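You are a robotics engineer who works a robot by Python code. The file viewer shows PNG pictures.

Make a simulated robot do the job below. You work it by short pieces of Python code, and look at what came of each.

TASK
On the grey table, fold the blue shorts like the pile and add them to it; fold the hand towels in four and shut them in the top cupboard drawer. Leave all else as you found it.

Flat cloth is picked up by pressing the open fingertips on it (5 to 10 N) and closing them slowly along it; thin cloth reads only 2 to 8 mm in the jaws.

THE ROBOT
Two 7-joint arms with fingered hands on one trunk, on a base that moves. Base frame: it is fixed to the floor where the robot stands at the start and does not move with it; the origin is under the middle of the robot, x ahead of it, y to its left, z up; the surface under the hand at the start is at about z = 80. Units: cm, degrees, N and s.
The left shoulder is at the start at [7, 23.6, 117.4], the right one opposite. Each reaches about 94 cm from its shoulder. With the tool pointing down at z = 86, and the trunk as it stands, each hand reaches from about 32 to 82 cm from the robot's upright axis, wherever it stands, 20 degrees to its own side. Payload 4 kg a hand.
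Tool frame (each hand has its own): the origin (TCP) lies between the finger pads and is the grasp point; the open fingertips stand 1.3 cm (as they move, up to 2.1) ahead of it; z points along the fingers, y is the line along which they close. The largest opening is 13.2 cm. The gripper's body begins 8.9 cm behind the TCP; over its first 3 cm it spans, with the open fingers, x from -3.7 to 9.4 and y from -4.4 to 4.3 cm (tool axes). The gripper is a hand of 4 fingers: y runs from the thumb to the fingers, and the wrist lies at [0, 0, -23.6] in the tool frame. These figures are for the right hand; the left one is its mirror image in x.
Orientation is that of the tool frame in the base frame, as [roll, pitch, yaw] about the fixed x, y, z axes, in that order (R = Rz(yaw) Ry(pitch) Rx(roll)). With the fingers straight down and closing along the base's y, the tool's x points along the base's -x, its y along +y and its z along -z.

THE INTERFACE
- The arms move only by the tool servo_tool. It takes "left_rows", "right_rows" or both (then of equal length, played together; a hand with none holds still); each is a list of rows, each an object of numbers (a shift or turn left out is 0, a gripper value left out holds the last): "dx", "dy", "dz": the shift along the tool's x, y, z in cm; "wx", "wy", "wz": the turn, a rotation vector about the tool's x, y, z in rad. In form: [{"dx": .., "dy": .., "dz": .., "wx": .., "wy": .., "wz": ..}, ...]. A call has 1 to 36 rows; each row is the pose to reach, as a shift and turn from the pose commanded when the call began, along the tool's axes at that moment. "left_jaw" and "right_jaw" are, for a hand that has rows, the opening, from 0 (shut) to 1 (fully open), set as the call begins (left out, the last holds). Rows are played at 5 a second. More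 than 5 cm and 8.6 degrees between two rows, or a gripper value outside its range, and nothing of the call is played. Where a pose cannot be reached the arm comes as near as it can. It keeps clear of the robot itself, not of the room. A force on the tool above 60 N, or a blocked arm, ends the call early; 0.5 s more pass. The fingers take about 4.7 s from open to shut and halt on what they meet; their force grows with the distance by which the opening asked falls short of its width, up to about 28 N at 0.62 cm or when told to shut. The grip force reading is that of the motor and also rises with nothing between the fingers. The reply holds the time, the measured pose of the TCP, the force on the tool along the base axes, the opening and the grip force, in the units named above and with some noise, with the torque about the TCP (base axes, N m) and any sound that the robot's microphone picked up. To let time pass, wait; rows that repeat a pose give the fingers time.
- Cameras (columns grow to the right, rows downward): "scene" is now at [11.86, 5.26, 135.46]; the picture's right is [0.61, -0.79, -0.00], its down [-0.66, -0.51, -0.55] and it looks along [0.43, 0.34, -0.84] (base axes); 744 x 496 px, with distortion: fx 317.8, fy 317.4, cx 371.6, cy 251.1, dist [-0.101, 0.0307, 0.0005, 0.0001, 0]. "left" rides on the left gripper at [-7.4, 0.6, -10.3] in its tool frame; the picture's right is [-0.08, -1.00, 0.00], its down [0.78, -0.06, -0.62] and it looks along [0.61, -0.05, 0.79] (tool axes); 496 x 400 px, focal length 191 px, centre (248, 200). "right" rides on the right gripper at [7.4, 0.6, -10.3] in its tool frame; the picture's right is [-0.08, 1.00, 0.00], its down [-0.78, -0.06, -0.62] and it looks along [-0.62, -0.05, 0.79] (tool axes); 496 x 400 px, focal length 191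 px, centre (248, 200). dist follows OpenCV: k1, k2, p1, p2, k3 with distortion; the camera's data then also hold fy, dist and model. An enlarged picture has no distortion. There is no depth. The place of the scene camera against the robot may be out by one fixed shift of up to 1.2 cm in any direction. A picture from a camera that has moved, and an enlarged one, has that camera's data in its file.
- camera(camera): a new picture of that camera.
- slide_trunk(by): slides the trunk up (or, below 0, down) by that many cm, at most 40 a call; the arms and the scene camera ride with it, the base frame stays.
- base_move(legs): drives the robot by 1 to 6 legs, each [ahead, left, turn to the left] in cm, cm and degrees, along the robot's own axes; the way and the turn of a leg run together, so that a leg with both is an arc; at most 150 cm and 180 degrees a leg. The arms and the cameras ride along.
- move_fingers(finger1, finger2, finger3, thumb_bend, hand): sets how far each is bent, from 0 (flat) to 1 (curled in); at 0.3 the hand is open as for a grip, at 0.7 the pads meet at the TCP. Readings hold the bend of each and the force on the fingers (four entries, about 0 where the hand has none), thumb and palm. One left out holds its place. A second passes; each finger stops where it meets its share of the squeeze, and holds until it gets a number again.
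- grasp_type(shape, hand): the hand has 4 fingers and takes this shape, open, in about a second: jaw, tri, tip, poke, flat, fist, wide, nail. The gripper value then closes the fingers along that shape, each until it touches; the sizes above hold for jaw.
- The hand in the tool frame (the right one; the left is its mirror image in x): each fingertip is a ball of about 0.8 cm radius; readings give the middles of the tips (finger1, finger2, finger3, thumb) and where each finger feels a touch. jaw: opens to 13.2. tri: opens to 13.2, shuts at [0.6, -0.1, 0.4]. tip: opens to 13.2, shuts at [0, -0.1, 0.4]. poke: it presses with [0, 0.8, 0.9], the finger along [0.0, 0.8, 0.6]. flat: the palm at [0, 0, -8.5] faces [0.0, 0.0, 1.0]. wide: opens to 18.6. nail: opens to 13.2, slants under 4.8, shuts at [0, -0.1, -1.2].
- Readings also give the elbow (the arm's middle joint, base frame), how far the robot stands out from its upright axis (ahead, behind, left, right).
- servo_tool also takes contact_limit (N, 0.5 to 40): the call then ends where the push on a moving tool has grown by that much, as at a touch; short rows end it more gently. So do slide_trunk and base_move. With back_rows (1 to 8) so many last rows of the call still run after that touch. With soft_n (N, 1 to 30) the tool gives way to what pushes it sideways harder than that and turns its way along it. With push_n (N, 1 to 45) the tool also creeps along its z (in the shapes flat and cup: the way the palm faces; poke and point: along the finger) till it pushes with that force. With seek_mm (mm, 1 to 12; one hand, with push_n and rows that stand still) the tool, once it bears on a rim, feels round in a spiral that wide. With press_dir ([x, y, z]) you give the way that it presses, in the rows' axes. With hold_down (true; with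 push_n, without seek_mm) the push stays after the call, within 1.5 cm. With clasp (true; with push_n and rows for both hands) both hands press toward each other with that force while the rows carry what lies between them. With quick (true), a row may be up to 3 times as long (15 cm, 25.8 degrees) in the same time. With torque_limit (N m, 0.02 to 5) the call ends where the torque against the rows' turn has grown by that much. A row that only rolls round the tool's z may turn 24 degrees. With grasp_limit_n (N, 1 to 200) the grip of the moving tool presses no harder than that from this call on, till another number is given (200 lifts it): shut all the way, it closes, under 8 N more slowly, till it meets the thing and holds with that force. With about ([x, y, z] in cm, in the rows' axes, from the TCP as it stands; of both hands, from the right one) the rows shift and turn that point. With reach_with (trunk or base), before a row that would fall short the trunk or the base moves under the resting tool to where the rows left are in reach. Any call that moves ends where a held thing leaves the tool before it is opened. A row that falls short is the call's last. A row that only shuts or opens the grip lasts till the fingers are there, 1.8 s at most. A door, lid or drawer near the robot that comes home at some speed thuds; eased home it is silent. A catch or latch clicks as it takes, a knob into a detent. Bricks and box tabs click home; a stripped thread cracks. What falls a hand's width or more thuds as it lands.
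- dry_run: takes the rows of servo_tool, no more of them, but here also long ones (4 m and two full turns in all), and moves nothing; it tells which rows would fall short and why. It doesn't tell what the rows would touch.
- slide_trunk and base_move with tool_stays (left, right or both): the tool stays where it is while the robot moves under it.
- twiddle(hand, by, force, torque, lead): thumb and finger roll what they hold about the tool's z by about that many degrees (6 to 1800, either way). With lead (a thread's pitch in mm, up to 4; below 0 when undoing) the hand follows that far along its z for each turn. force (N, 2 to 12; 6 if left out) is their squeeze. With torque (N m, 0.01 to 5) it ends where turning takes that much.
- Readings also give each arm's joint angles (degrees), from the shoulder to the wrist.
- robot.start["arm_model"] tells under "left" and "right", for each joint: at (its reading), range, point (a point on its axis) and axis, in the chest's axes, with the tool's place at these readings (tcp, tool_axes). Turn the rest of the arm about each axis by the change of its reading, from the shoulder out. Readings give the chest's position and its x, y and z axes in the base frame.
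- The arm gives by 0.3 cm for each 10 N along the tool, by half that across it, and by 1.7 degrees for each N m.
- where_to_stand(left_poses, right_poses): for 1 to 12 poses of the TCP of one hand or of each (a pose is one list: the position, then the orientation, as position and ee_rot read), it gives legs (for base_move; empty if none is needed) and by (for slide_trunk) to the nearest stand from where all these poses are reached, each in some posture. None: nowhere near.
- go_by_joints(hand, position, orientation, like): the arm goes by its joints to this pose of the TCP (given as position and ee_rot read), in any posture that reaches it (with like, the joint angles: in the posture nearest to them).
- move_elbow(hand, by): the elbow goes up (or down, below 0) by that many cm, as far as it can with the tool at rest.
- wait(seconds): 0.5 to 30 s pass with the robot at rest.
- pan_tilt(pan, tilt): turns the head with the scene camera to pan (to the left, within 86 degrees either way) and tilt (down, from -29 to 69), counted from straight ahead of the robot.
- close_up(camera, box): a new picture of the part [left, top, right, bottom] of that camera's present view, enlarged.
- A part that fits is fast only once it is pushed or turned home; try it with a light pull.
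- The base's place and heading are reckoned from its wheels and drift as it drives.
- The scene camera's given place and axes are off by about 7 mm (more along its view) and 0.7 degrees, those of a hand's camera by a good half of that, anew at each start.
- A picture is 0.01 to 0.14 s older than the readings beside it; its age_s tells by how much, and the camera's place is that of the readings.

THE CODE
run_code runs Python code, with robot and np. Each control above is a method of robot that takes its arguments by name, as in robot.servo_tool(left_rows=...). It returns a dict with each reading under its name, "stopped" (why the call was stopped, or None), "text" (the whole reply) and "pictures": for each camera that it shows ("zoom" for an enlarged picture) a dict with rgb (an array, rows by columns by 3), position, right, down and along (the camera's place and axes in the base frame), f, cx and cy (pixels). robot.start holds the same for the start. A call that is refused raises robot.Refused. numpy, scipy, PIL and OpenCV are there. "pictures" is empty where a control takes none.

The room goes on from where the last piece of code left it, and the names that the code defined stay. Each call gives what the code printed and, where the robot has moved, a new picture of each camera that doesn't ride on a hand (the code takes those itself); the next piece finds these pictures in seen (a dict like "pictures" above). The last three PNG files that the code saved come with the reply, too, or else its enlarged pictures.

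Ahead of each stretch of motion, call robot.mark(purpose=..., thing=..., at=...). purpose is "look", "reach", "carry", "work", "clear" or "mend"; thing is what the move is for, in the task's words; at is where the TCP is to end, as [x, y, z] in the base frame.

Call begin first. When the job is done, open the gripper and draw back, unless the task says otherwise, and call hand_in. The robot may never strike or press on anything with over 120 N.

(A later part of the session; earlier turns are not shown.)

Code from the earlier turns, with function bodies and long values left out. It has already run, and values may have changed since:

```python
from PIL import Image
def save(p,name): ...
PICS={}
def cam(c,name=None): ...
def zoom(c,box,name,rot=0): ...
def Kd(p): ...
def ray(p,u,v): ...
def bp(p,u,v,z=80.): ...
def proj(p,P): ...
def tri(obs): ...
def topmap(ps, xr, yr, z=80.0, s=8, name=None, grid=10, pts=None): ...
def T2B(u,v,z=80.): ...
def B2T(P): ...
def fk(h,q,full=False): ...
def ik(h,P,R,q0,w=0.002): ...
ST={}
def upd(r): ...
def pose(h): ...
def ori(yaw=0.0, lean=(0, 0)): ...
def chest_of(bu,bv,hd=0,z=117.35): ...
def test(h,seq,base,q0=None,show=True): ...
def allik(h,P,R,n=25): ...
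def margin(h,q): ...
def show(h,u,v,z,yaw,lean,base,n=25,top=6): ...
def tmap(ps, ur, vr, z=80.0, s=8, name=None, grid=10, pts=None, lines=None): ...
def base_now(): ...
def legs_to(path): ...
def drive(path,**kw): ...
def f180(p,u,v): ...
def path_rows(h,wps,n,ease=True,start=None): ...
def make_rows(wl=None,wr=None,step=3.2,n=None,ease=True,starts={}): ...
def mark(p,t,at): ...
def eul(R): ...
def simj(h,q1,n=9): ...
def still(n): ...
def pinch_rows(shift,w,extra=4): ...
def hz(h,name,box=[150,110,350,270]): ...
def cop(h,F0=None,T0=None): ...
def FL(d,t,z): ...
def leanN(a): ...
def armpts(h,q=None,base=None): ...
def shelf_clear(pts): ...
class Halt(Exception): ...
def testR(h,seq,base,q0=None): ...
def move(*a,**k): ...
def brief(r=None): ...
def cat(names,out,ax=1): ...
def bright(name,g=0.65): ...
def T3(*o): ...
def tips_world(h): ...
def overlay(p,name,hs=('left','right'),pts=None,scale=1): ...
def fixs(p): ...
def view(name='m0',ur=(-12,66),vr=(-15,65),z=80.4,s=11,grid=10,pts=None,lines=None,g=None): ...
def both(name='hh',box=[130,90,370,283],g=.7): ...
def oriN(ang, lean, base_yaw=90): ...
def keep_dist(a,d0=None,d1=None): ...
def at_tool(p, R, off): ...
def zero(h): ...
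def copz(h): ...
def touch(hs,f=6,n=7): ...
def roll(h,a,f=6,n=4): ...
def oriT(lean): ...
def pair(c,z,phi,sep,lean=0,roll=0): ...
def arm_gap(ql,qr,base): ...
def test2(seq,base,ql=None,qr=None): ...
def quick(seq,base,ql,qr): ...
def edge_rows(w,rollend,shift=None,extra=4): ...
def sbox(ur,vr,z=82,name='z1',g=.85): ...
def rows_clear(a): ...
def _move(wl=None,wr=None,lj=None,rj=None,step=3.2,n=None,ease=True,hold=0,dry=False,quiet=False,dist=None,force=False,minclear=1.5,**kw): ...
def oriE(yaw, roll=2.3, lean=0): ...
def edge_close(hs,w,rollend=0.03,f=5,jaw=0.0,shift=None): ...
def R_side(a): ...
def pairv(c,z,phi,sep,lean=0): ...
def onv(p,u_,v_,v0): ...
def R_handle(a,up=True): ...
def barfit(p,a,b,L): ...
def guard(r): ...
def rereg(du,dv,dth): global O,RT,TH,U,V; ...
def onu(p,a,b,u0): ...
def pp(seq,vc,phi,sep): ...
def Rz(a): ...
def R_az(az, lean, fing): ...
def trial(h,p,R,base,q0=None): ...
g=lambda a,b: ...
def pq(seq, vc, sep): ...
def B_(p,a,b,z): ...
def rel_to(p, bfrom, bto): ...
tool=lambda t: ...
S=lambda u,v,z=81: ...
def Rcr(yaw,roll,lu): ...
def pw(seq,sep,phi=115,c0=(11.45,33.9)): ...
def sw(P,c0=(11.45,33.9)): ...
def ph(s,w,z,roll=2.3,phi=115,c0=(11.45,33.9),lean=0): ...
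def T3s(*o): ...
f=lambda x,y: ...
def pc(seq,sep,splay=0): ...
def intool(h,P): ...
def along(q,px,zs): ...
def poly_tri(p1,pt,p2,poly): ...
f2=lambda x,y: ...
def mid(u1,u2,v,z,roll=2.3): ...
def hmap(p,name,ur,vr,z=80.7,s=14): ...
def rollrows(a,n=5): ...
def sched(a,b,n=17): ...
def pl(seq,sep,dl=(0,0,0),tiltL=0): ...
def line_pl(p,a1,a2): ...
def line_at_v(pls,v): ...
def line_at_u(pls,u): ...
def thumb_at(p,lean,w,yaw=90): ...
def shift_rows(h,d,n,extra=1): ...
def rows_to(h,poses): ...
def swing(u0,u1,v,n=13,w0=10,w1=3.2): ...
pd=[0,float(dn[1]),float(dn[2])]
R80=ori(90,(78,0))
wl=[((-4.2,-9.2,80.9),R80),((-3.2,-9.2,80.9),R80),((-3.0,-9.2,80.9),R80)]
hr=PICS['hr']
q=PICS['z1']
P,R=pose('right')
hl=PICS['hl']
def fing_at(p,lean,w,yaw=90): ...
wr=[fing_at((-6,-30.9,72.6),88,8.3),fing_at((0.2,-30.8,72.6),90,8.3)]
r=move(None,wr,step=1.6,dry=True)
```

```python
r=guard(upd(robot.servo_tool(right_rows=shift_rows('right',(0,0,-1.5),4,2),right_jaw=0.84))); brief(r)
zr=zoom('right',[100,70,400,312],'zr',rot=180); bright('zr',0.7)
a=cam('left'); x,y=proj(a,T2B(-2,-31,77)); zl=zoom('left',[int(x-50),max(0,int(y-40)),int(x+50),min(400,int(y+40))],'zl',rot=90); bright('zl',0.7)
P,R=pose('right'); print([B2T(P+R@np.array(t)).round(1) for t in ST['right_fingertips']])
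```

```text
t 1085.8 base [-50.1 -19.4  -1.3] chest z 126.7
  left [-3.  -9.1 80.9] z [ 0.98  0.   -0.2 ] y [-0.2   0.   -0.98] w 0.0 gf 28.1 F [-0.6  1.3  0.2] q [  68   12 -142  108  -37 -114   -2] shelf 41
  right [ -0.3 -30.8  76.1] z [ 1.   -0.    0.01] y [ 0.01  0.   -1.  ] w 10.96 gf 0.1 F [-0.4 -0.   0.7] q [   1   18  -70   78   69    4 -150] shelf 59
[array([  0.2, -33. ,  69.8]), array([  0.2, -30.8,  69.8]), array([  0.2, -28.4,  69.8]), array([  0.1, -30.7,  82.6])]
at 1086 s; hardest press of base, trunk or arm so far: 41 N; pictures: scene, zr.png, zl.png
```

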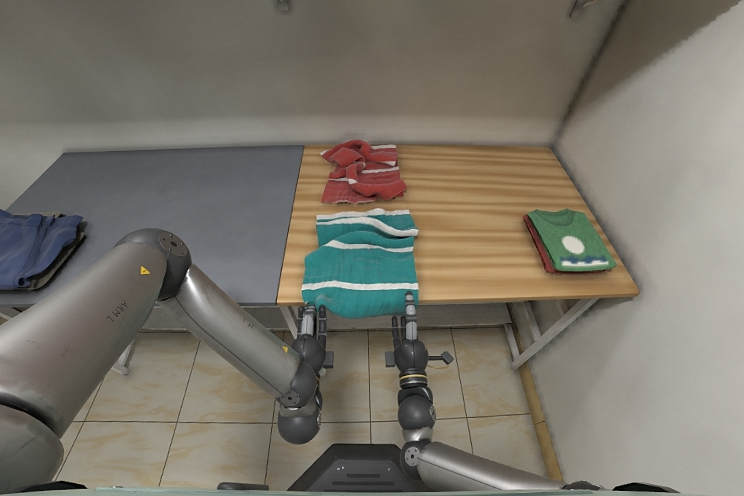

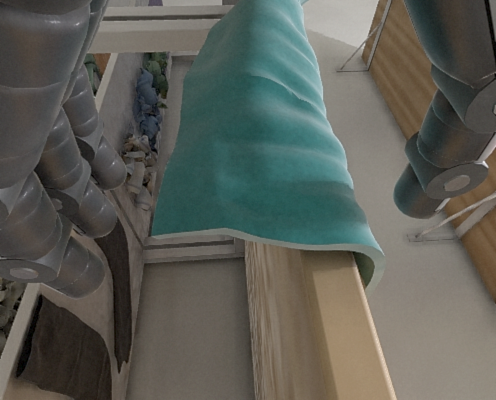

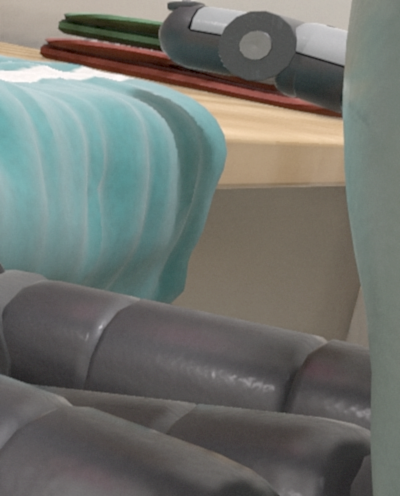

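```python
def arc_rows(h,keys,w0,w1,v,n,leans=(90,90)):
    # keys: list of (w, u_finger, z_finger); the jaw closes at 2.8 cm/s
    ks=np.array(keys,float)[::-1]; ps=[]
    for i in range(n):
        w=max(w1,w0-2.8*0.2*(i+1)); f=(w0-w)/(w0-w1)
        ps.append(fing_at((np.interp(w,ks[:,0],ks[:,1]),v,np.interp(w,ks[:,0],ks[:,2])),leans[0]+(leans[1]-leans[0])*f,w))
    return rows_to(h,ps)
keys=[(11,0.2,69.8),(9.5,1.5,71.2),(7.5,1.3,73.3),(6,0.4,74.8),(4,-1.2,76.9),(2.2,-2.5,78.8)]
rows=arc_rows('right',keys,11,2.2,-30.8,17,leans=(90,88))
print(robot.dry_run(right_rows=rows)['text'][:200])
r=guard(upd(robot.servo_tool(right_rows=rows,right_jaw=0.17,contact_limit=8))); brief(r)
zr=zoom('right',[130,90,370,283],'zr',rot=180); bright('zr',0.7)
a=cam('left'); x,y=proj(a,T2B(-2,-31,78)); zl=zoom('left',[int(x-50),max(0,int(y-40)),int(x+50),min(400,int(y+40))],'zl',rot=90); bright('zl',0.7)
P,R=pose('right'); print([B2T(P+R@np.array(t)).round(1) for t in ST['right_fingertips']])
```

```text
every row is in reach
right fingertips at the last pose, as now bent (base frame): [[51.2, -31.4, 74.5], [50.4, -29.3, 74.5], [49.6, -27.1, 74.5], [50.7, -29.2, 87.3]]
t 1089.0 base [-50.1 -19.4  -1.3] chest z 126.7 STOPPED: stopped in row 12 (right hand): the force on the tool changed by as much as was asked; the commanded pose now lies on the row's line, as far along as the tool got
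  left [-3.  -9.2 80.9] z [ 0.98  0.   -0.2 ] y [-0.2   0.   -0.98] w 0.0 gf 28.7 F [-0.7  1.3  0.2] q [  68   12 -142  108  -37 -114   -2] shelf 41
  right [ -0.8 -30.8  79. ] z [ 1.    0.   -0.03] y [-0.03 -0.   -1.  ] w 1.22 gf 6.6 F [-1.8 -0.2  0.2] q [   0   22  -71   88   68   -1 -156] shelf 58
   | right_touch: [-, [0.2, 0.69, 1.28], -, -]
   | stopped in row 12 (right hand): the force on the tool changed by as much as was asked; the commanded pose now lies on the row's line, as far along as the tool got
[array([ -0.5, -33.1,  78. ]), array([ -0.3, -30.9,  78. ]), array([ -0.4, -28.5,  78. ]), array([ -0.6, -30.8,  80.3])]
at 1089 s; hardest press of base, trunk or arm so far: 41 N; pictures: scene, zr.png, zl.png
```

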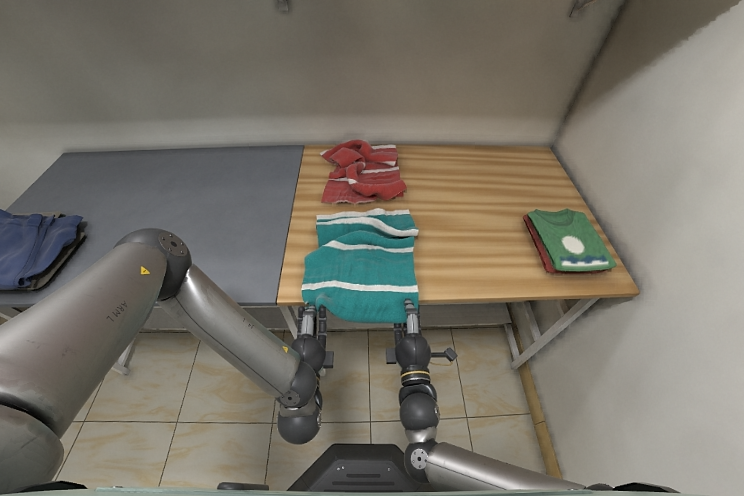

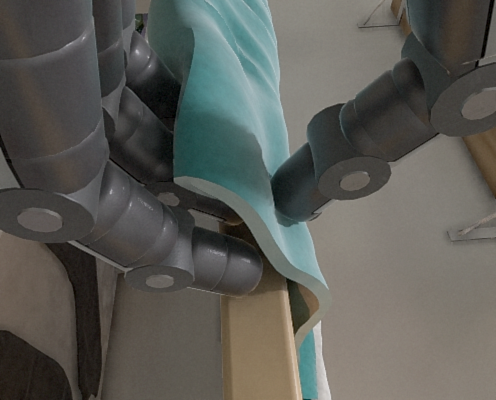

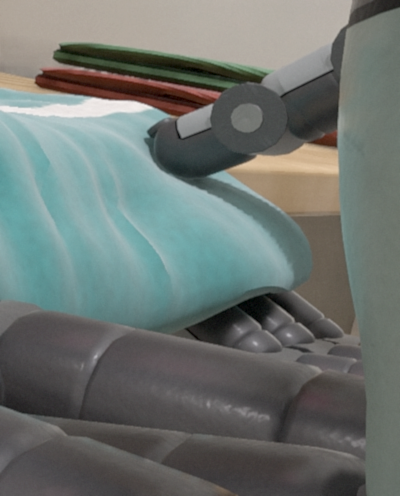

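```python
move(None,[((-1.6,-30.8,79.8),ori(90,(87,0))),((-3.2,-30.8,80.4),ori(90,(84,0)))],step=0.9,rj=0.19,quiet=True)
r=guard(upd(robot.servo_tool(right_rows=still(6),right_jaw=0.0))); brief(r)
print(ST['right_fingertips'])
both(); q=sbox((-8,22),(-40,0),z=80,g=0.8)
```

```text
t 1094.3 base [-50.1 -19.4  -1.3] chest z 126.7
  left [-3.  -9.2 80.9] z [ 0.98  0.   -0.2 ] y [-0.2   0.   -0.98] w 0.0 gf 28.1 F [-0.6  1.4  0.4] q [  68   12 -142  108  -37 -114   -2] shelf 41
  right [ -3.  -30.9  80.5] z [ 1.   0.  -0.1] y [-0.1  0.  -1. ] w 0.0 gf 28.4 F [-0.4 -0.1  0.5] q [  -2   26  -72   98   69   -6 -162] shelf 58
[[2.31, -1.41, -0.2], [-0.03, 1.06, 0.73], [-2.32, -1.02, -0.14], [0.05, -0.7, 0.31]]
at 1094 s; hardest press of base, trunk or arm so far: 41 N; pictures: scene, hh.png, z1.png
```

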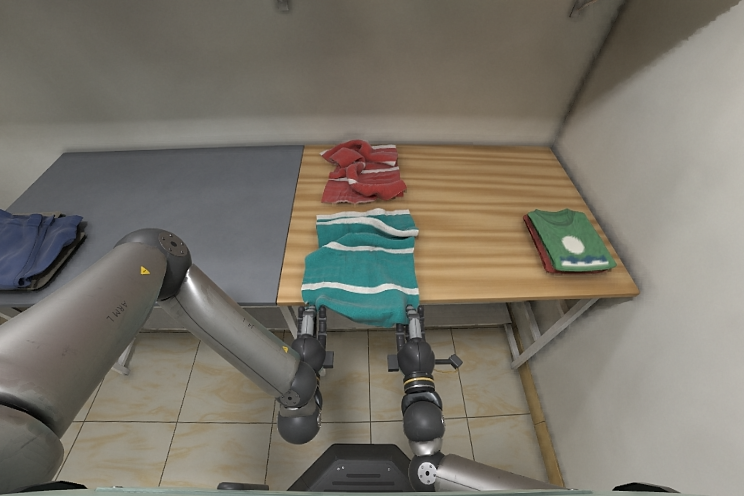

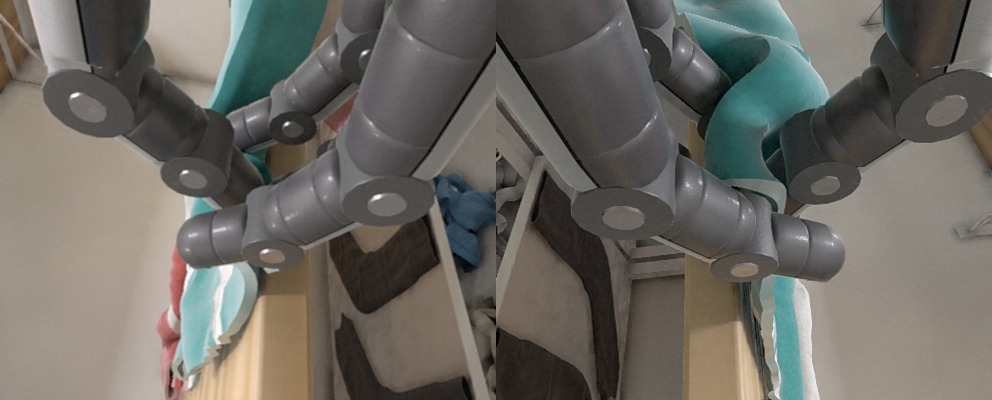

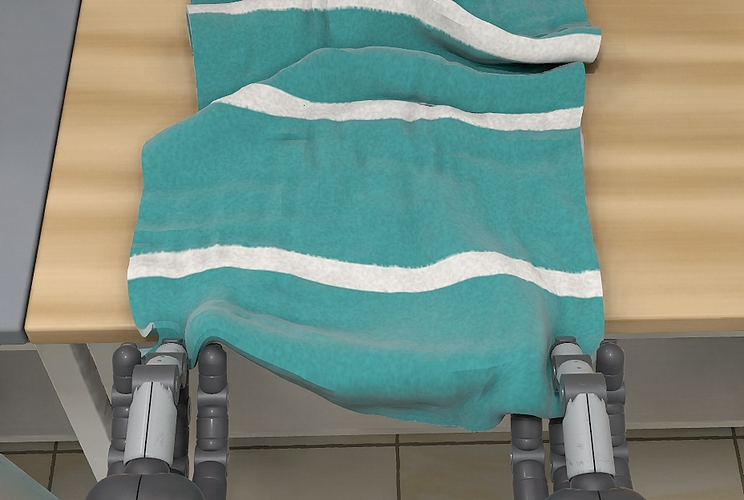

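```python
mark('mend','teal hand towel',(-3,-9.2,80))
r=guard(upd(robot.servo_tool(left_rows=shift_rows('left',(0,0,-0.8),5,3),left_jaw=0.36))); brief(r)
both(); q=fixs(zoom('scene',[290,270,350,335],'z1')); bright('z1',0.7)
P,R=pose('left'); print([B2T(P+R@np.array(t)).round(1) for t in ST['left_fingertips']])
```

```text
t 1096.8 base [-50.1 -19.4  -1.3] chest z 126.7
  left [-3.1 -9.2 80.2] z [ 0.98  0.   -0.2 ] y [-0.2   0.   -0.98] w 4.79 gf 0.0 F [-0.8  1.4  0.7] q [  67   11 -143  106  -37 -114   -1] shelf 41
  right [ -3.  -30.9  80.5] z [ 1.   0.  -0.1] y [-0.1  0.  -1. ] w 0.0 gf 27.9 F [-0.4 -0.2  0.5] q [  -2   26  -72   98   69   -6 -162] shelf 58
[array([-3.3, -6.9, 76.9]), array([-3.3, -9.3, 76.9]), array([ -3.3, -11.6,  76.9]), array([-2.1, -9.3, 83.3])]
at 1097 s; hardest press of base, trunk or arm so far: 41 N; pictures: scene, hh.png, z1.png
```

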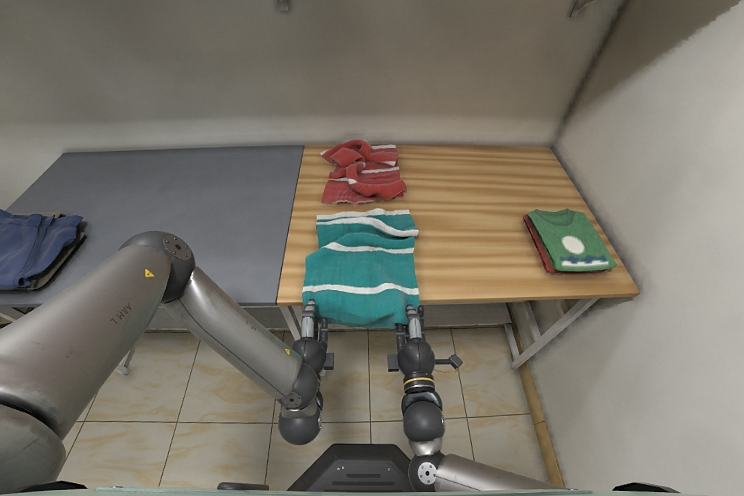

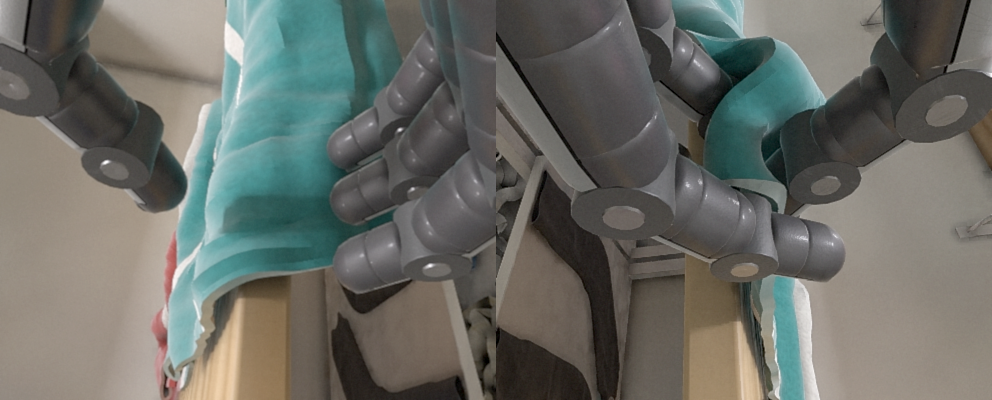

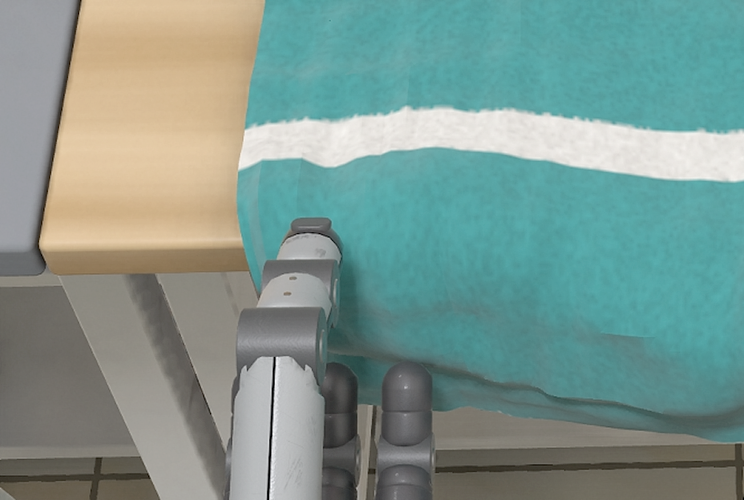

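```python
wl=[fing_at((-4,-9.3,73),82,8),fing_at((-3.6,-9.3,69.8),86,11),fing_at((0.2,-9.3,69.7),86,11)]
r=move(wl,None,step=1.0,dry=True)
if 'fall short' not in r['text']:
    mark('reach','teal hand towel',(-3,-9.3,80))
    move(wl,None,step=0.9,lj=0.84)
    zl=zoom('left',[100,70,400,312],'zl',rot=180); bright('zl',0.7)
    P,R=pose('left'); print([B2T(P+R@np.array(t)).round(1) for t in ST['left_fingertips']])
```

```text
dry 11 shelf 40.8 ['left hand would fall short: row 4, 5, 6, 7, 8 (row 4: joint 3, 6 at its end (1 is at the shoulder); short by 0.8 cm and 2.0 degrees; another posture of the arm reaches the last pose; with reach_with the robot looks for a place from which the rows are in reach)']
at 1097 s; hardest press of base, trunk or arm so far: 41 N; pictures: scene
```

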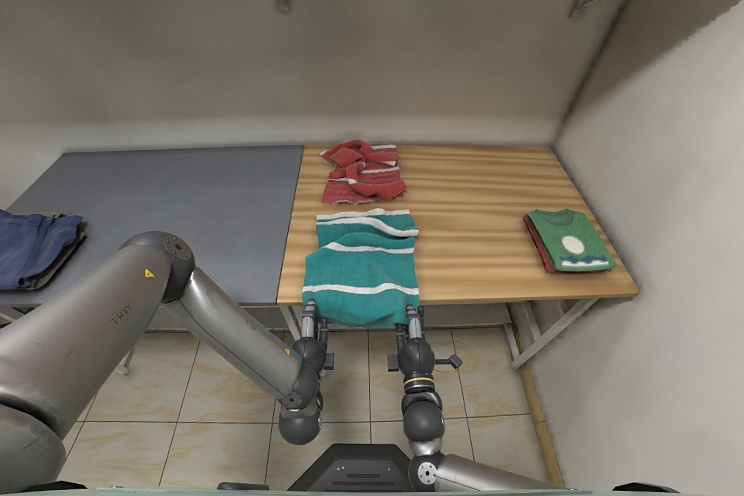

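```python
wl=[fing_at((-4,-9.3,73),76,8.5),fing_at((-3.8,-9.3,69.7),73,12.4),fing_at((0.0,-9.3,69.6),73,12.4)]
r=move(wl,None,step=0.7,dry=True)
if 'fall short' not in r['text']:
    mark('reach','teal hand towel',(-3,-9.3,80))
    r=upd(robot.servo_tool(left_rows=rows_to('left',[fing_at((-3.6,-9.3,76.9-0.56*(i+1)*0.98),78-5*(i+1)/13,4.8+0.56*(i+1)) for i in range(13)]+[fing_at((u,-9.3,69.6),73,12.2) for u in(-3.2,-2.2,-1.1,-0.3,0)]),left_jaw=0.93)); guard(r); brief(r)
    zl=zoom('left',[100,70,400,312],'zl',rot=180); bright('zl',0.7)
    P,R=pose('left'); print([B2T(P+R@np.array(t)).round(1) for t in ST['left_fingertips']])
```

```text
dry 14 shelf 40.0 ['every row is in reach']
t 1100.9 base [-50.1 -19.4  -1.3] chest z 126.7
  left [ 1.6 -9.2 76.4] z [ 0.96 -0.   -0.29] y [-0.29  0.   -0.96] w 12.34 gf 0.0 F [-0.5  1.4  0.4] q [  71    6 -146   98  -38 -100    4] shelf 40
  right [ -3.  -30.9  80.5] z [ 1.   0.  -0.1] y [-0.1  0.  -1. ] w 0.0 gf 27.7 F [-0.4 -0.1  0.5] q [  -2   26  -72   98   69   -6 -162] shelf 58
[array([ 0.1, -6.9, 69.5]), array([ 0.1, -9.1, 69.5]), array([  0.2, -11.5,  69.6]), array([ 4.1, -9.2, 83.1])]
at 1101 s; hardest press of base, trunk or arm so far: 41 N; pictures: scene, zl.png
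```

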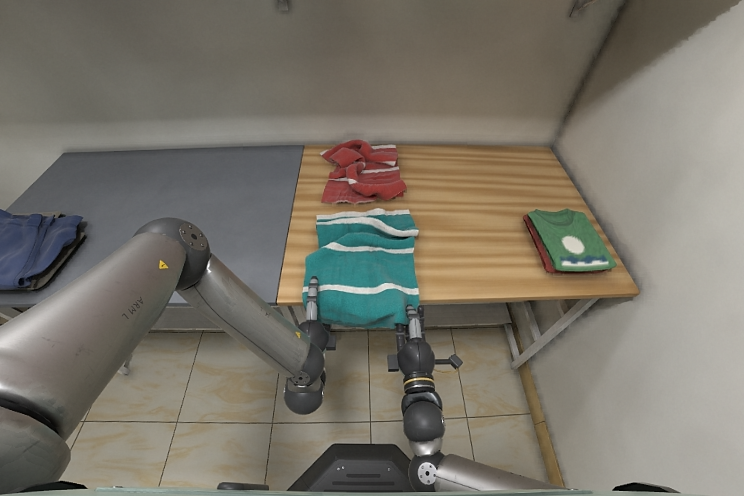

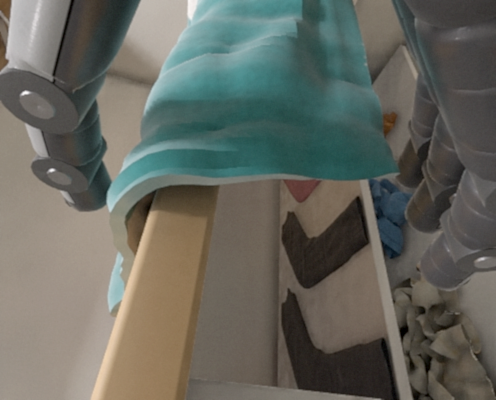

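```python
for v0 in(-6.5,-7.2): print([onv(zl,*g(x,y),v0) for x,y in [(397,174),(300,178),(215,182),(150,187),(115,215)]],'table edge',onv(zl,*g(155,192),v0),onv(zl,*g(218,187),v0))
keys=[(12.3,0.1,69.5),(10.5,1.0,71.0),(8,0.8,73.3),(6,-0.5,75.0),(4,-2.4,77.0),(2.4,-4.2,78.6)]
rows=arc_rows('left',keys,12.3,2.4,-9.3,19,leans=(73,76))
print(robot.dry_run(left_rows=rows)['text'][:200])
```

```text
[array([-4.2, -6.5, 74.4]), array([-3.2, -6.5, 76.3]), array([-2.3, -6.5, 78.1]), array([-1.5, -6.5, 79.7]), array([ 0.3, -6.5, 80.6])] table edge [-1.3 -6.5 79.5] [-2.2 -6.5 78. ]
[array([-3.5, -7.2, 73.8]), array([-2.5, -7.2, 76. ]), array([-1.4, -7.2, 78.1]), array([-0.5, -7.2, 79.8]), array([ 1.6, -7.2, 80.9])] table edge [-0.3 -7.2 79.6] [-1.2 -7.2 77.9]
every row is in reach
left fingertips at the last pose, as now bent (base frame): [[39.3, -8.1, 73.8], [40.2, -10.3, 73.8], [41.1, -12.4, 73.9], [43.3, -9.0, 87.5]]
at 1101 s; hardest press of base, trunk or arm so far: 41 N; pictures: scene
```

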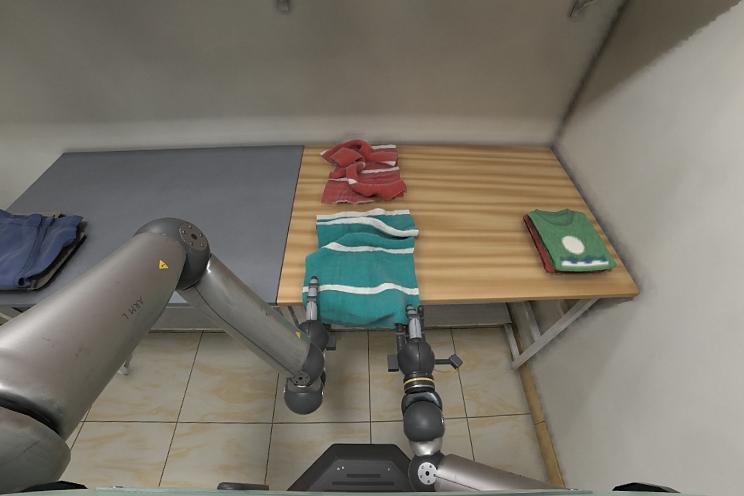

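```python
keys=[(12.3,0.1,69.5),(10.5,-0.2,71.0),(8,-0.9,73.3),(6,-1.7,75.1),(4,-2.8,77.0),(2.0,-3.5,78.8)]
rows=arc_rows('left',keys,12.3,2.0,-9.3,19,leans=(73,76))
r=guard(upd(robot.servo_tool(left_rows=rows,left_jaw=0.15))); brief(r)
zl=zoom('left',[130,90,370,283],'zl',rot=180); bright('zl',0.7)
q=fixs(zoom('scene',[290,270,350,335],'z1')); bright('z1',0.7)
P,R=pose('left'); print([B2T(P+R@np.array(t)).round(1) for t in ST['left_fingertips']])
```

```text
t 1105.1 base [-50.1 -19.4  -1.3] chest z 126.7
  left [-3.5 -9.3 80.7] z [ 0.97 -0.   -0.24] y [-0.24 -0.   -0.97] w 0.73 gf 1.0 F [-0.9  1.6  0.1] q [  68   12 -141  110  -38 -113   -2] shelf 41
  right [ -3.  -30.9  80.5] z [ 1.   0.  -0.1] y [-0.1  0.  -1. ] w 0.0 gf 28.2 F [-0.5 -0.1  0.5] q [  -2   26  -72   98   69   -6 -162] shelf 58
[array([-3.1, -7. , 80.1]), array([-3.2, -9.4, 79.9]), array([ -3.1, -11.6,  79.9]), array([-2.8, -9.4, 82.2])]
at 1105 s; hardest press of base, trunk or arm so far: 41 N; pictures: scene, zl.png, z1.png
```

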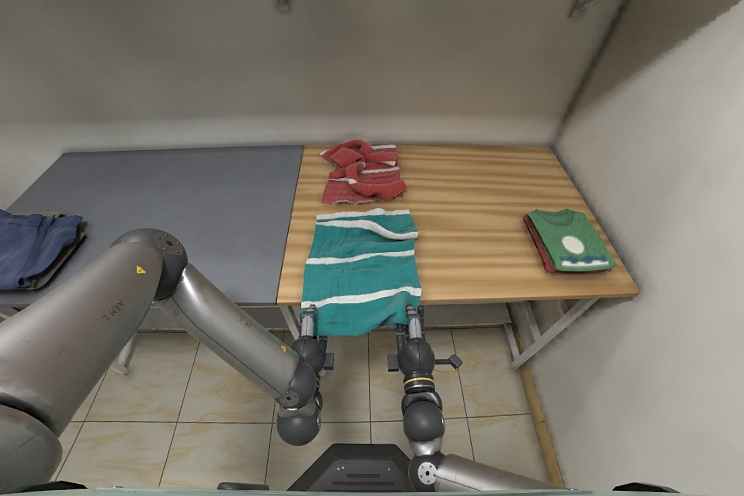

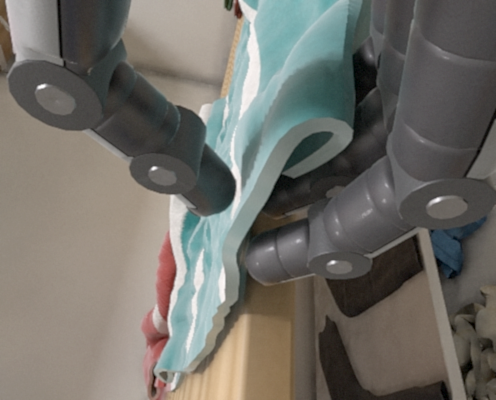

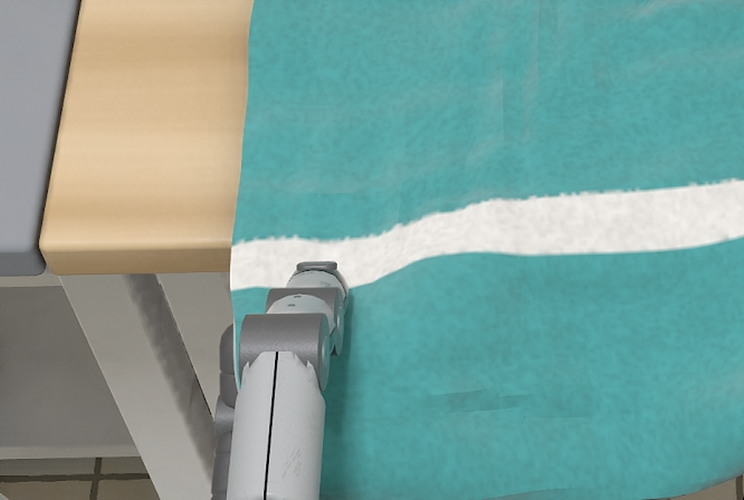

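```python
mark('mend','teal hand towel',(9,-27,118))
move([((-4.5,-6,80.2),ori(90,(74,0))),((-7,0,81),ori(90,(66,0)))],None,step=1.4,lj=0.34,quiet=True)
wl=[((-7,3,90),ori(90,(45,-20))),((-1,2,98),R_az(-70,58,-90)),((3,0,100),R_az(-75,68,-90))]
wr=[((-1,-30.5,90),ori(90,(62,0))),((5,-29,104),ori(88,(45,12))),((8,-26,118),ori(85,(38,22)))]
r=move(wl,wr,step=2.6,dry=True)
if 'fall short' not in r['text']:
    move(wl,wr,step=2.6)
    a=cam('left','l0'); Image.fromarray(np.rot90(a['rgb'],2)).resize((992,800),Image.LANCZOS).save('l0.png'); bright('l0',0.75)
    q=sbox((0,36),(-40,-4),z=98,g=0.8)
```

```text
dry 25 shelf 23.2 ['left hand would fall short: row 4, 5, 6, 7, 8, 9, 10, 11, 12, 13, 14, 15, 16, 17, 18, 19, 20, 21, 22, 23, 24, 25 (row 4: joint 3, 5 at its end (1 is at the shoulder); short by 0.3 cm and 1.0 degrees; another posture of the arm reaches the last pose; with reach_with the robot looks for a place from which the rows are in reach)', 'right hand would fall short: row 5, 6, 7, 8, 9, 10, 11, 12, 13, 23, 24, 25 (row 5: joint 5, 7 at its end (1 is at the shoulder); short by 0.9 cm and 2.0 degrees; another posture of the arm reaches the last pose; with reach_with the robot looks for a place from which the rows are in reach)']
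at 1108 s; hardest press of base, trunk or arm so far: 41 N; pictures: scene
```

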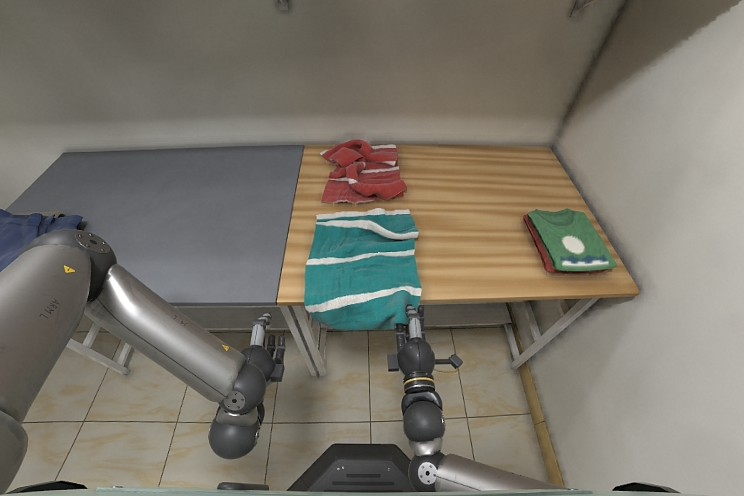

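```python
brief()
for name,wl in [('A',[((-6,0,86),ori(90,(40,0))),((-3,1,96),ori(90,(25,-15))),((3,0,100),R_az(-80,68,-90))]),
                ('B',[((-5,-3,88),ori(90,(50,0))),((0,-2,98),ori(90,(30,0))),((3,0,100),R_az(-80,68,-90))]),
                ('C',[((-7,3,84),R_az(-25,68,-90)),((-5,4,92),R_az(-55,68,-90)),((3,0,100),R_az(-80,68,-90))])]:
    print(name,end=' '); move(wl,None,step=2.6,dry=True)
for name,wr in [('A',[((1,-30.5,88),ori(90,(84,0))),((6,-29,104),ori(90,(84,0))),((8,-26,118),ori(85,(70,15)))]),
                ('B',[((2,-30.5,86),ori(90,(70,0))),((6,-30,88),ori(90,(45,0))),((7,-29,104),ori(88,(40,12))),((8,-26,118),ori(85,(38,22)))]),
                ('C',[((0,-30.5,88),R_az(20,84,90)),((5,-29,100),R_az(35,70,90)),((8,-26,118),ori(100,(38,30)))]),
                ('D',[((0,-30.5,88),ori(70,(75,15))),((5,-29,100),ori(70,(50,25))),((8,-26,118),ori(85,(38,22)))])]:
    print(name,end=' '); move(None,wr,step=2.6,dry=True)
```

```text
t 1107.7 base [-50.1 -19.4  -1.3] chest z 126.6
  left [-7.1 -0.  81. ] z [ 0.91  0.   -0.41] y [-0.41  0.   -0.91] w 4.42 gf 0.0 F [-1.2  1.1  0.6] q [  70   28 -141  122  -57 -111   13] shelf 42
  right [ -3.  -30.8  80.5] z [ 1.   0.  -0.1] y [-0.1  0.  -1. ] w 0.0 gf 27.7 F [-0.6  0.1  0.4] q [  -2   26  -72   98   69   -6 -162] shelf 58
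A dry 24 shelf 35.2 ['every row is in reach']
B dry 25 shelf 35.2 ["left hand would fall short: row 11, 12, 13, 14, 15, 16, 17, 18, 19, 20, 21, 22, 23, 24, 25 (row 11: the arm would meet the robot's body; short by 0.5 cm and 5.0 degrees; another posture of the arm reaches the last pose; with reach_with the robot looks for a place from which the rows are in reach)"]
C dry 32 shelf 32.5 ['left hand would fall short: row 10, 11, 12, 13, 14, 15, 16, 17, 18, 19, 20, 21, 22, 23, 24, 25, 26, 27, 28, 29, 30, 31, 32 (row 10: joint 3, 5 at its end (1 is at the shoulder); short by 0.3 cm and 5.0 degrees; another posture of the arm reaches the last pose; with reach_with the robot looks for a place from which the rows are in reach)']
A dry 18 shelf 23.3 ['right hand would fall short: row 7, 8, 9, 10, 11, 12, 13, 14, 15, 16, 17, 18 (row 7: joint 5, 7 at its end (1 is at the shoulder); short by 1.1 cm and 0.0 degrees; another posture of the arm reaches the last pose; with reach_with the robot looks for a place from which the rows are in reach)']
B dry 23 shelf 23.2 ['right hand would fall short: row 21, 22, 23 (row 21: joint 6 at its end (1 is at the shoulder); short by 2.5 cm and 2.0 degrees; another posture of the arm reaches the last pose; with reach_with the robot looks for a place from which the rows are in reach)']
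C dry 36 shelf 23.3 ['every row is in reach']
D dry 22 shelf 23.3 ['every row is in reach']
at 1108 s; hardest press of base, trunk or arm so far: 41 N; pictures: scene
```

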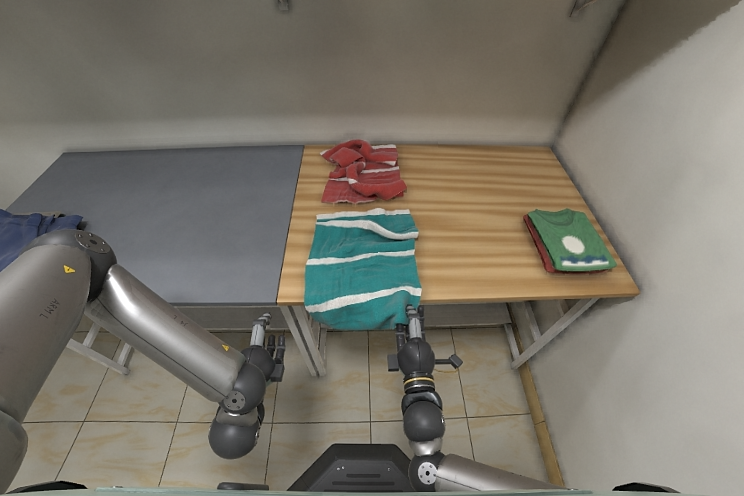

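```python
wl=[((-6,0,86),ori(90,(40,0))),((-3,1,96),ori(90,(25,-15))),((3,0,100),R_az(-80,68,-90))]
wr=[((0,-30.5,88),ori(70,(75,15))),((5,-29,100),ori(70,(50,25))),((8,-26,118),ori(85,(38,22)))]
r=move(wl,wr,step=2.6,dry=True)
if 'fall short' not in r['text']:
    move(wl,wr,step=2.6)
    a=cam('left','l0'); Image.fromarray(np.rot90(a['rgb'],2)).resize((992,800),Image.LANCZOS).save('l0.png'); bright('l0',0.75)
    q=sbox((0,36),(-40,-4),z=98,g=0.8)
```

```text
dry 27 shelf 23.3 ['every row is in reach']
t 1114.6 base [-50.1 -19.4  -1.3] chest z 126.7
  left [ 3.  -0.1 99.9] z [ 0.16 -0.91 -0.37] y [-0.98 -0.18  0.  ] w 4.42 gf 0.0 F [ 0.8  1.2 -0.5] q [  95   73 -122  105   -9   41  -29] shelf 35
  right [  7.9 -25.9 118. ] z [ 0.6   0.35 -0.72] y [-0.8   0.2  -0.57] w 0.0 gf 27.5 F [-0.5 -0.4 -0.4] q [104  41 -78 120 -75 -13  -6] shelf 24
at 1115 s; hardest press of base, trunk or arm so far: 41 N; pictures: scene, l0.png, z1.png
```

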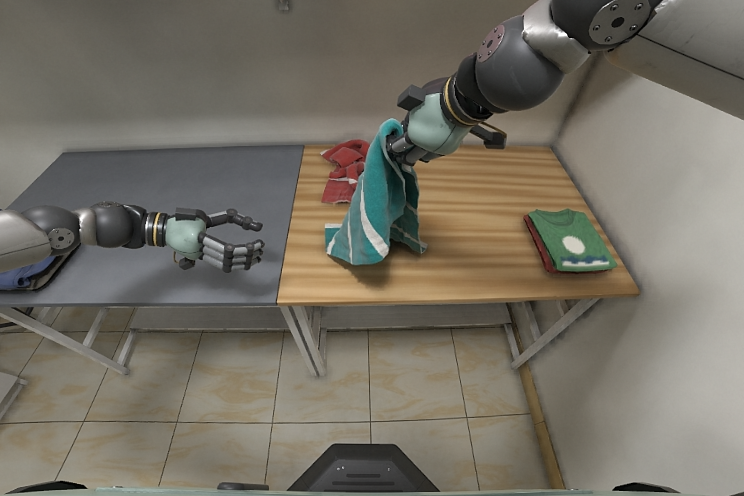

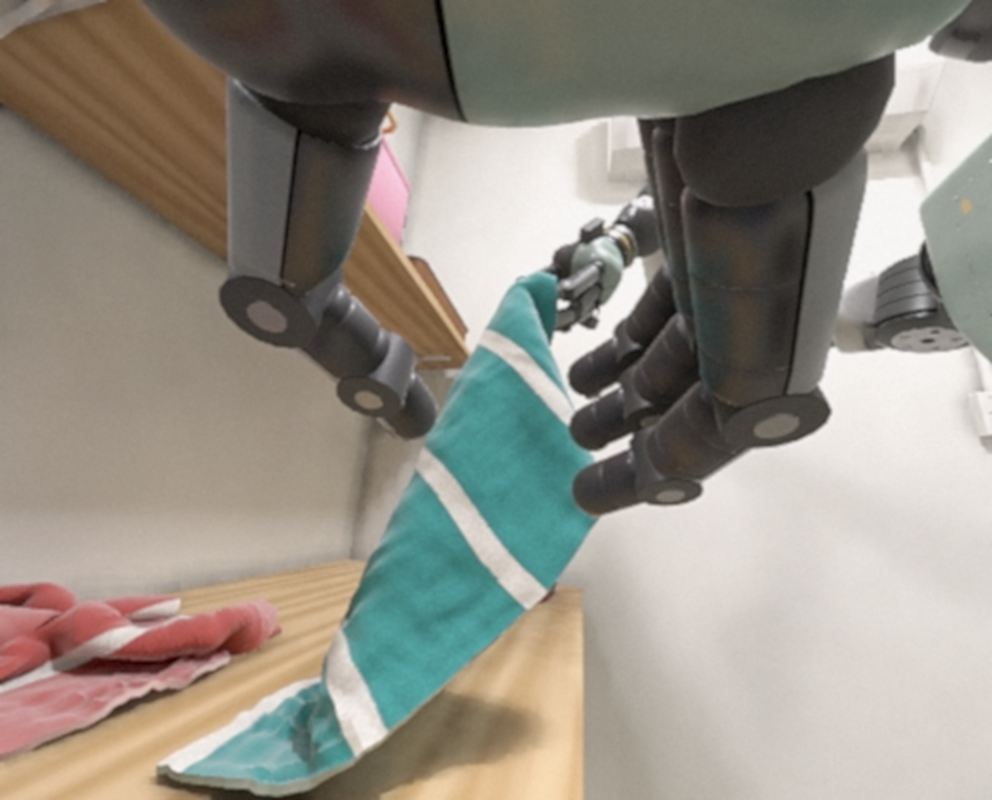

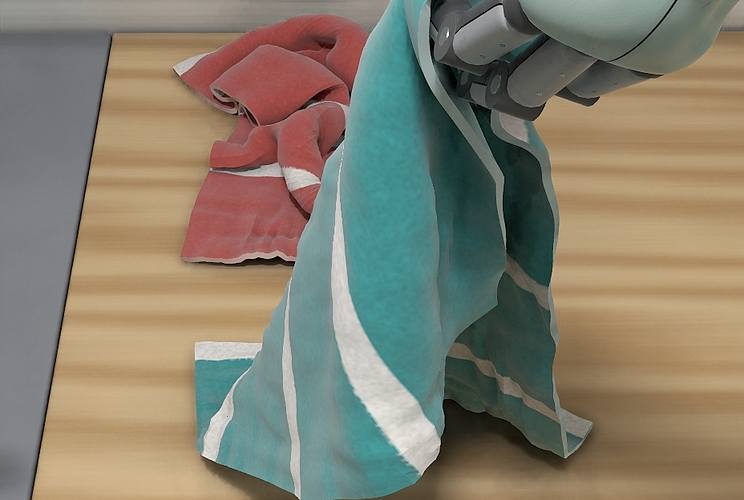

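```python
mark('carry','teal hand towel',(6,15,134))
wr=[((9,-28,130),ori(55,(30,18))),((7,-33,134),ori(0,(22,10))),((4.5,-38,134),ori(-55,(15,3)))]
wl=[((4,0,102),R_az(-75,68,-90)),((6,0,104),R_az(-70,68,-90)),((7,0,105),R_az(-65,68,-90))]
r=move(wl,wr,step=3,dry=True)
if 'fall short' not in r['text']:
    move(wl,wr,step=3,quiet=True)
    drive([(-47.5,35,0)])
    a=cam('left','l0'); Image.fromarray(np.rot90(a['rgb'],2)).resize((992,800),Image.LANCZOS).save('l0.png'); bright('l0',0.75)
    b=cam('right','r0'); bright('r0',0.8)
```

```text
dry 28 shelf 18.2 ['every row is in reach']
t 1125.6 base [-47.1  35.8  -0.8] chest z 126.7
  left [  9.5  55.5 105. ] z [ 0.4  -0.84 -0.37] y [-0.9  -0.43 -0.  ] w 4.42 gf 0.1 F [ 0.5  1.3 -0.4] q [  99   78 -118  112   -9   26  -18] shelf 31
  right [  7.5  17.5 134. ] z [ 0.25  0.05 -0.97] y [0.78 0.58 0.24] w 0.0 gf 27.7 F [-0.4 -0.8 -0.5] q [ 157   23 -128   88  -77   49  110] shelf 20
at 1128 s; hardest press of base, trunk or arm so far: 41 N; pictures: scene, l0.png, r0.png
```

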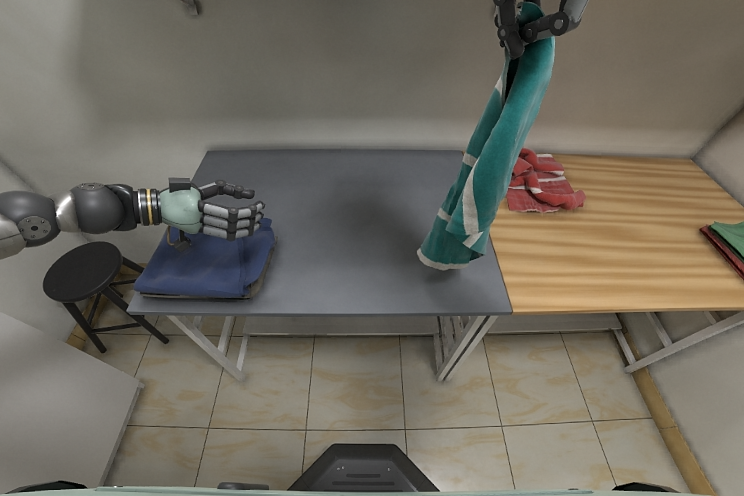

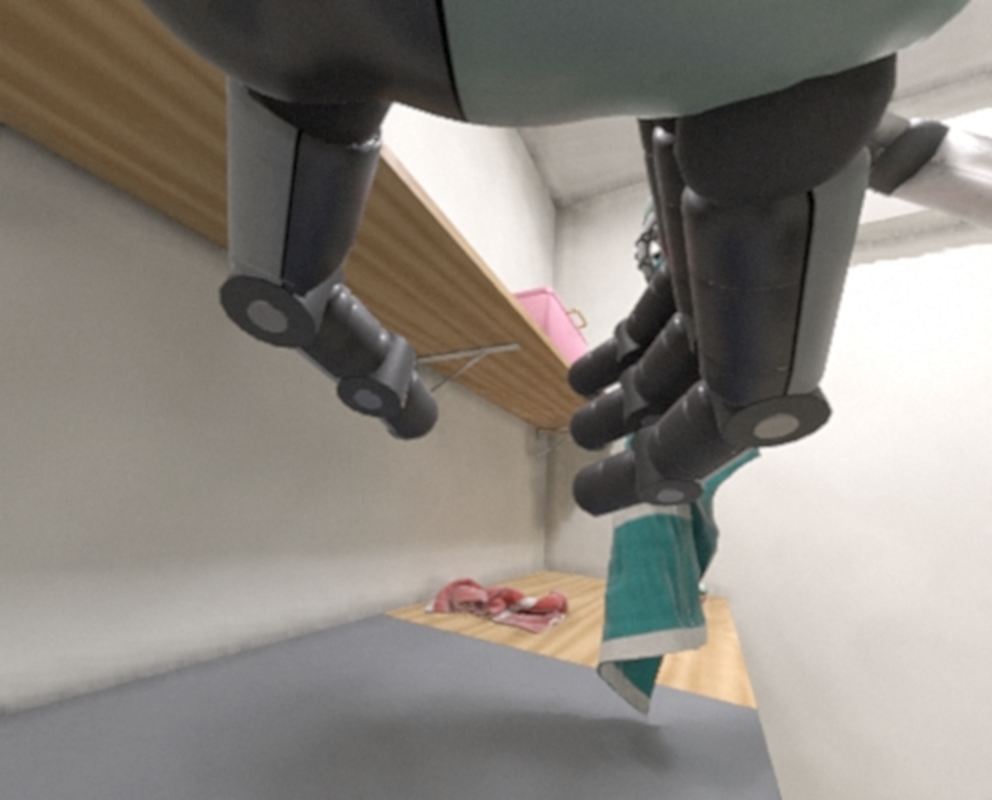

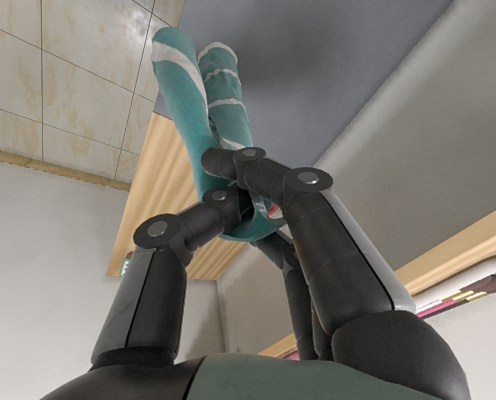

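```python
q=fixs(zoom('scene',[400,0,590,280],'z1')); PICS['z1']=q; bright('z1',0.7)
zr=zoom('right',[135,15,290,160],'zr'); bright('zr',0.7); Image.open('zr.png').resize((992,800),Image.LANCZOS).save('zr2.png')
zl=zoom('left',[95,25,235,235],'zl',rot=180); bright('zl',0.7); Image.open('zl.png').resize((992,800),Image.LANCZOS).save('zl2.png')
Image.open('z1.png').save('z1.png'); Image.open('zr2.png').save('zr2.png')
```

```text
at 1132 s; hardest press of base, trunk or arm so far: 41 N; pictures: zl2.png, z1.png, zr2.png
```

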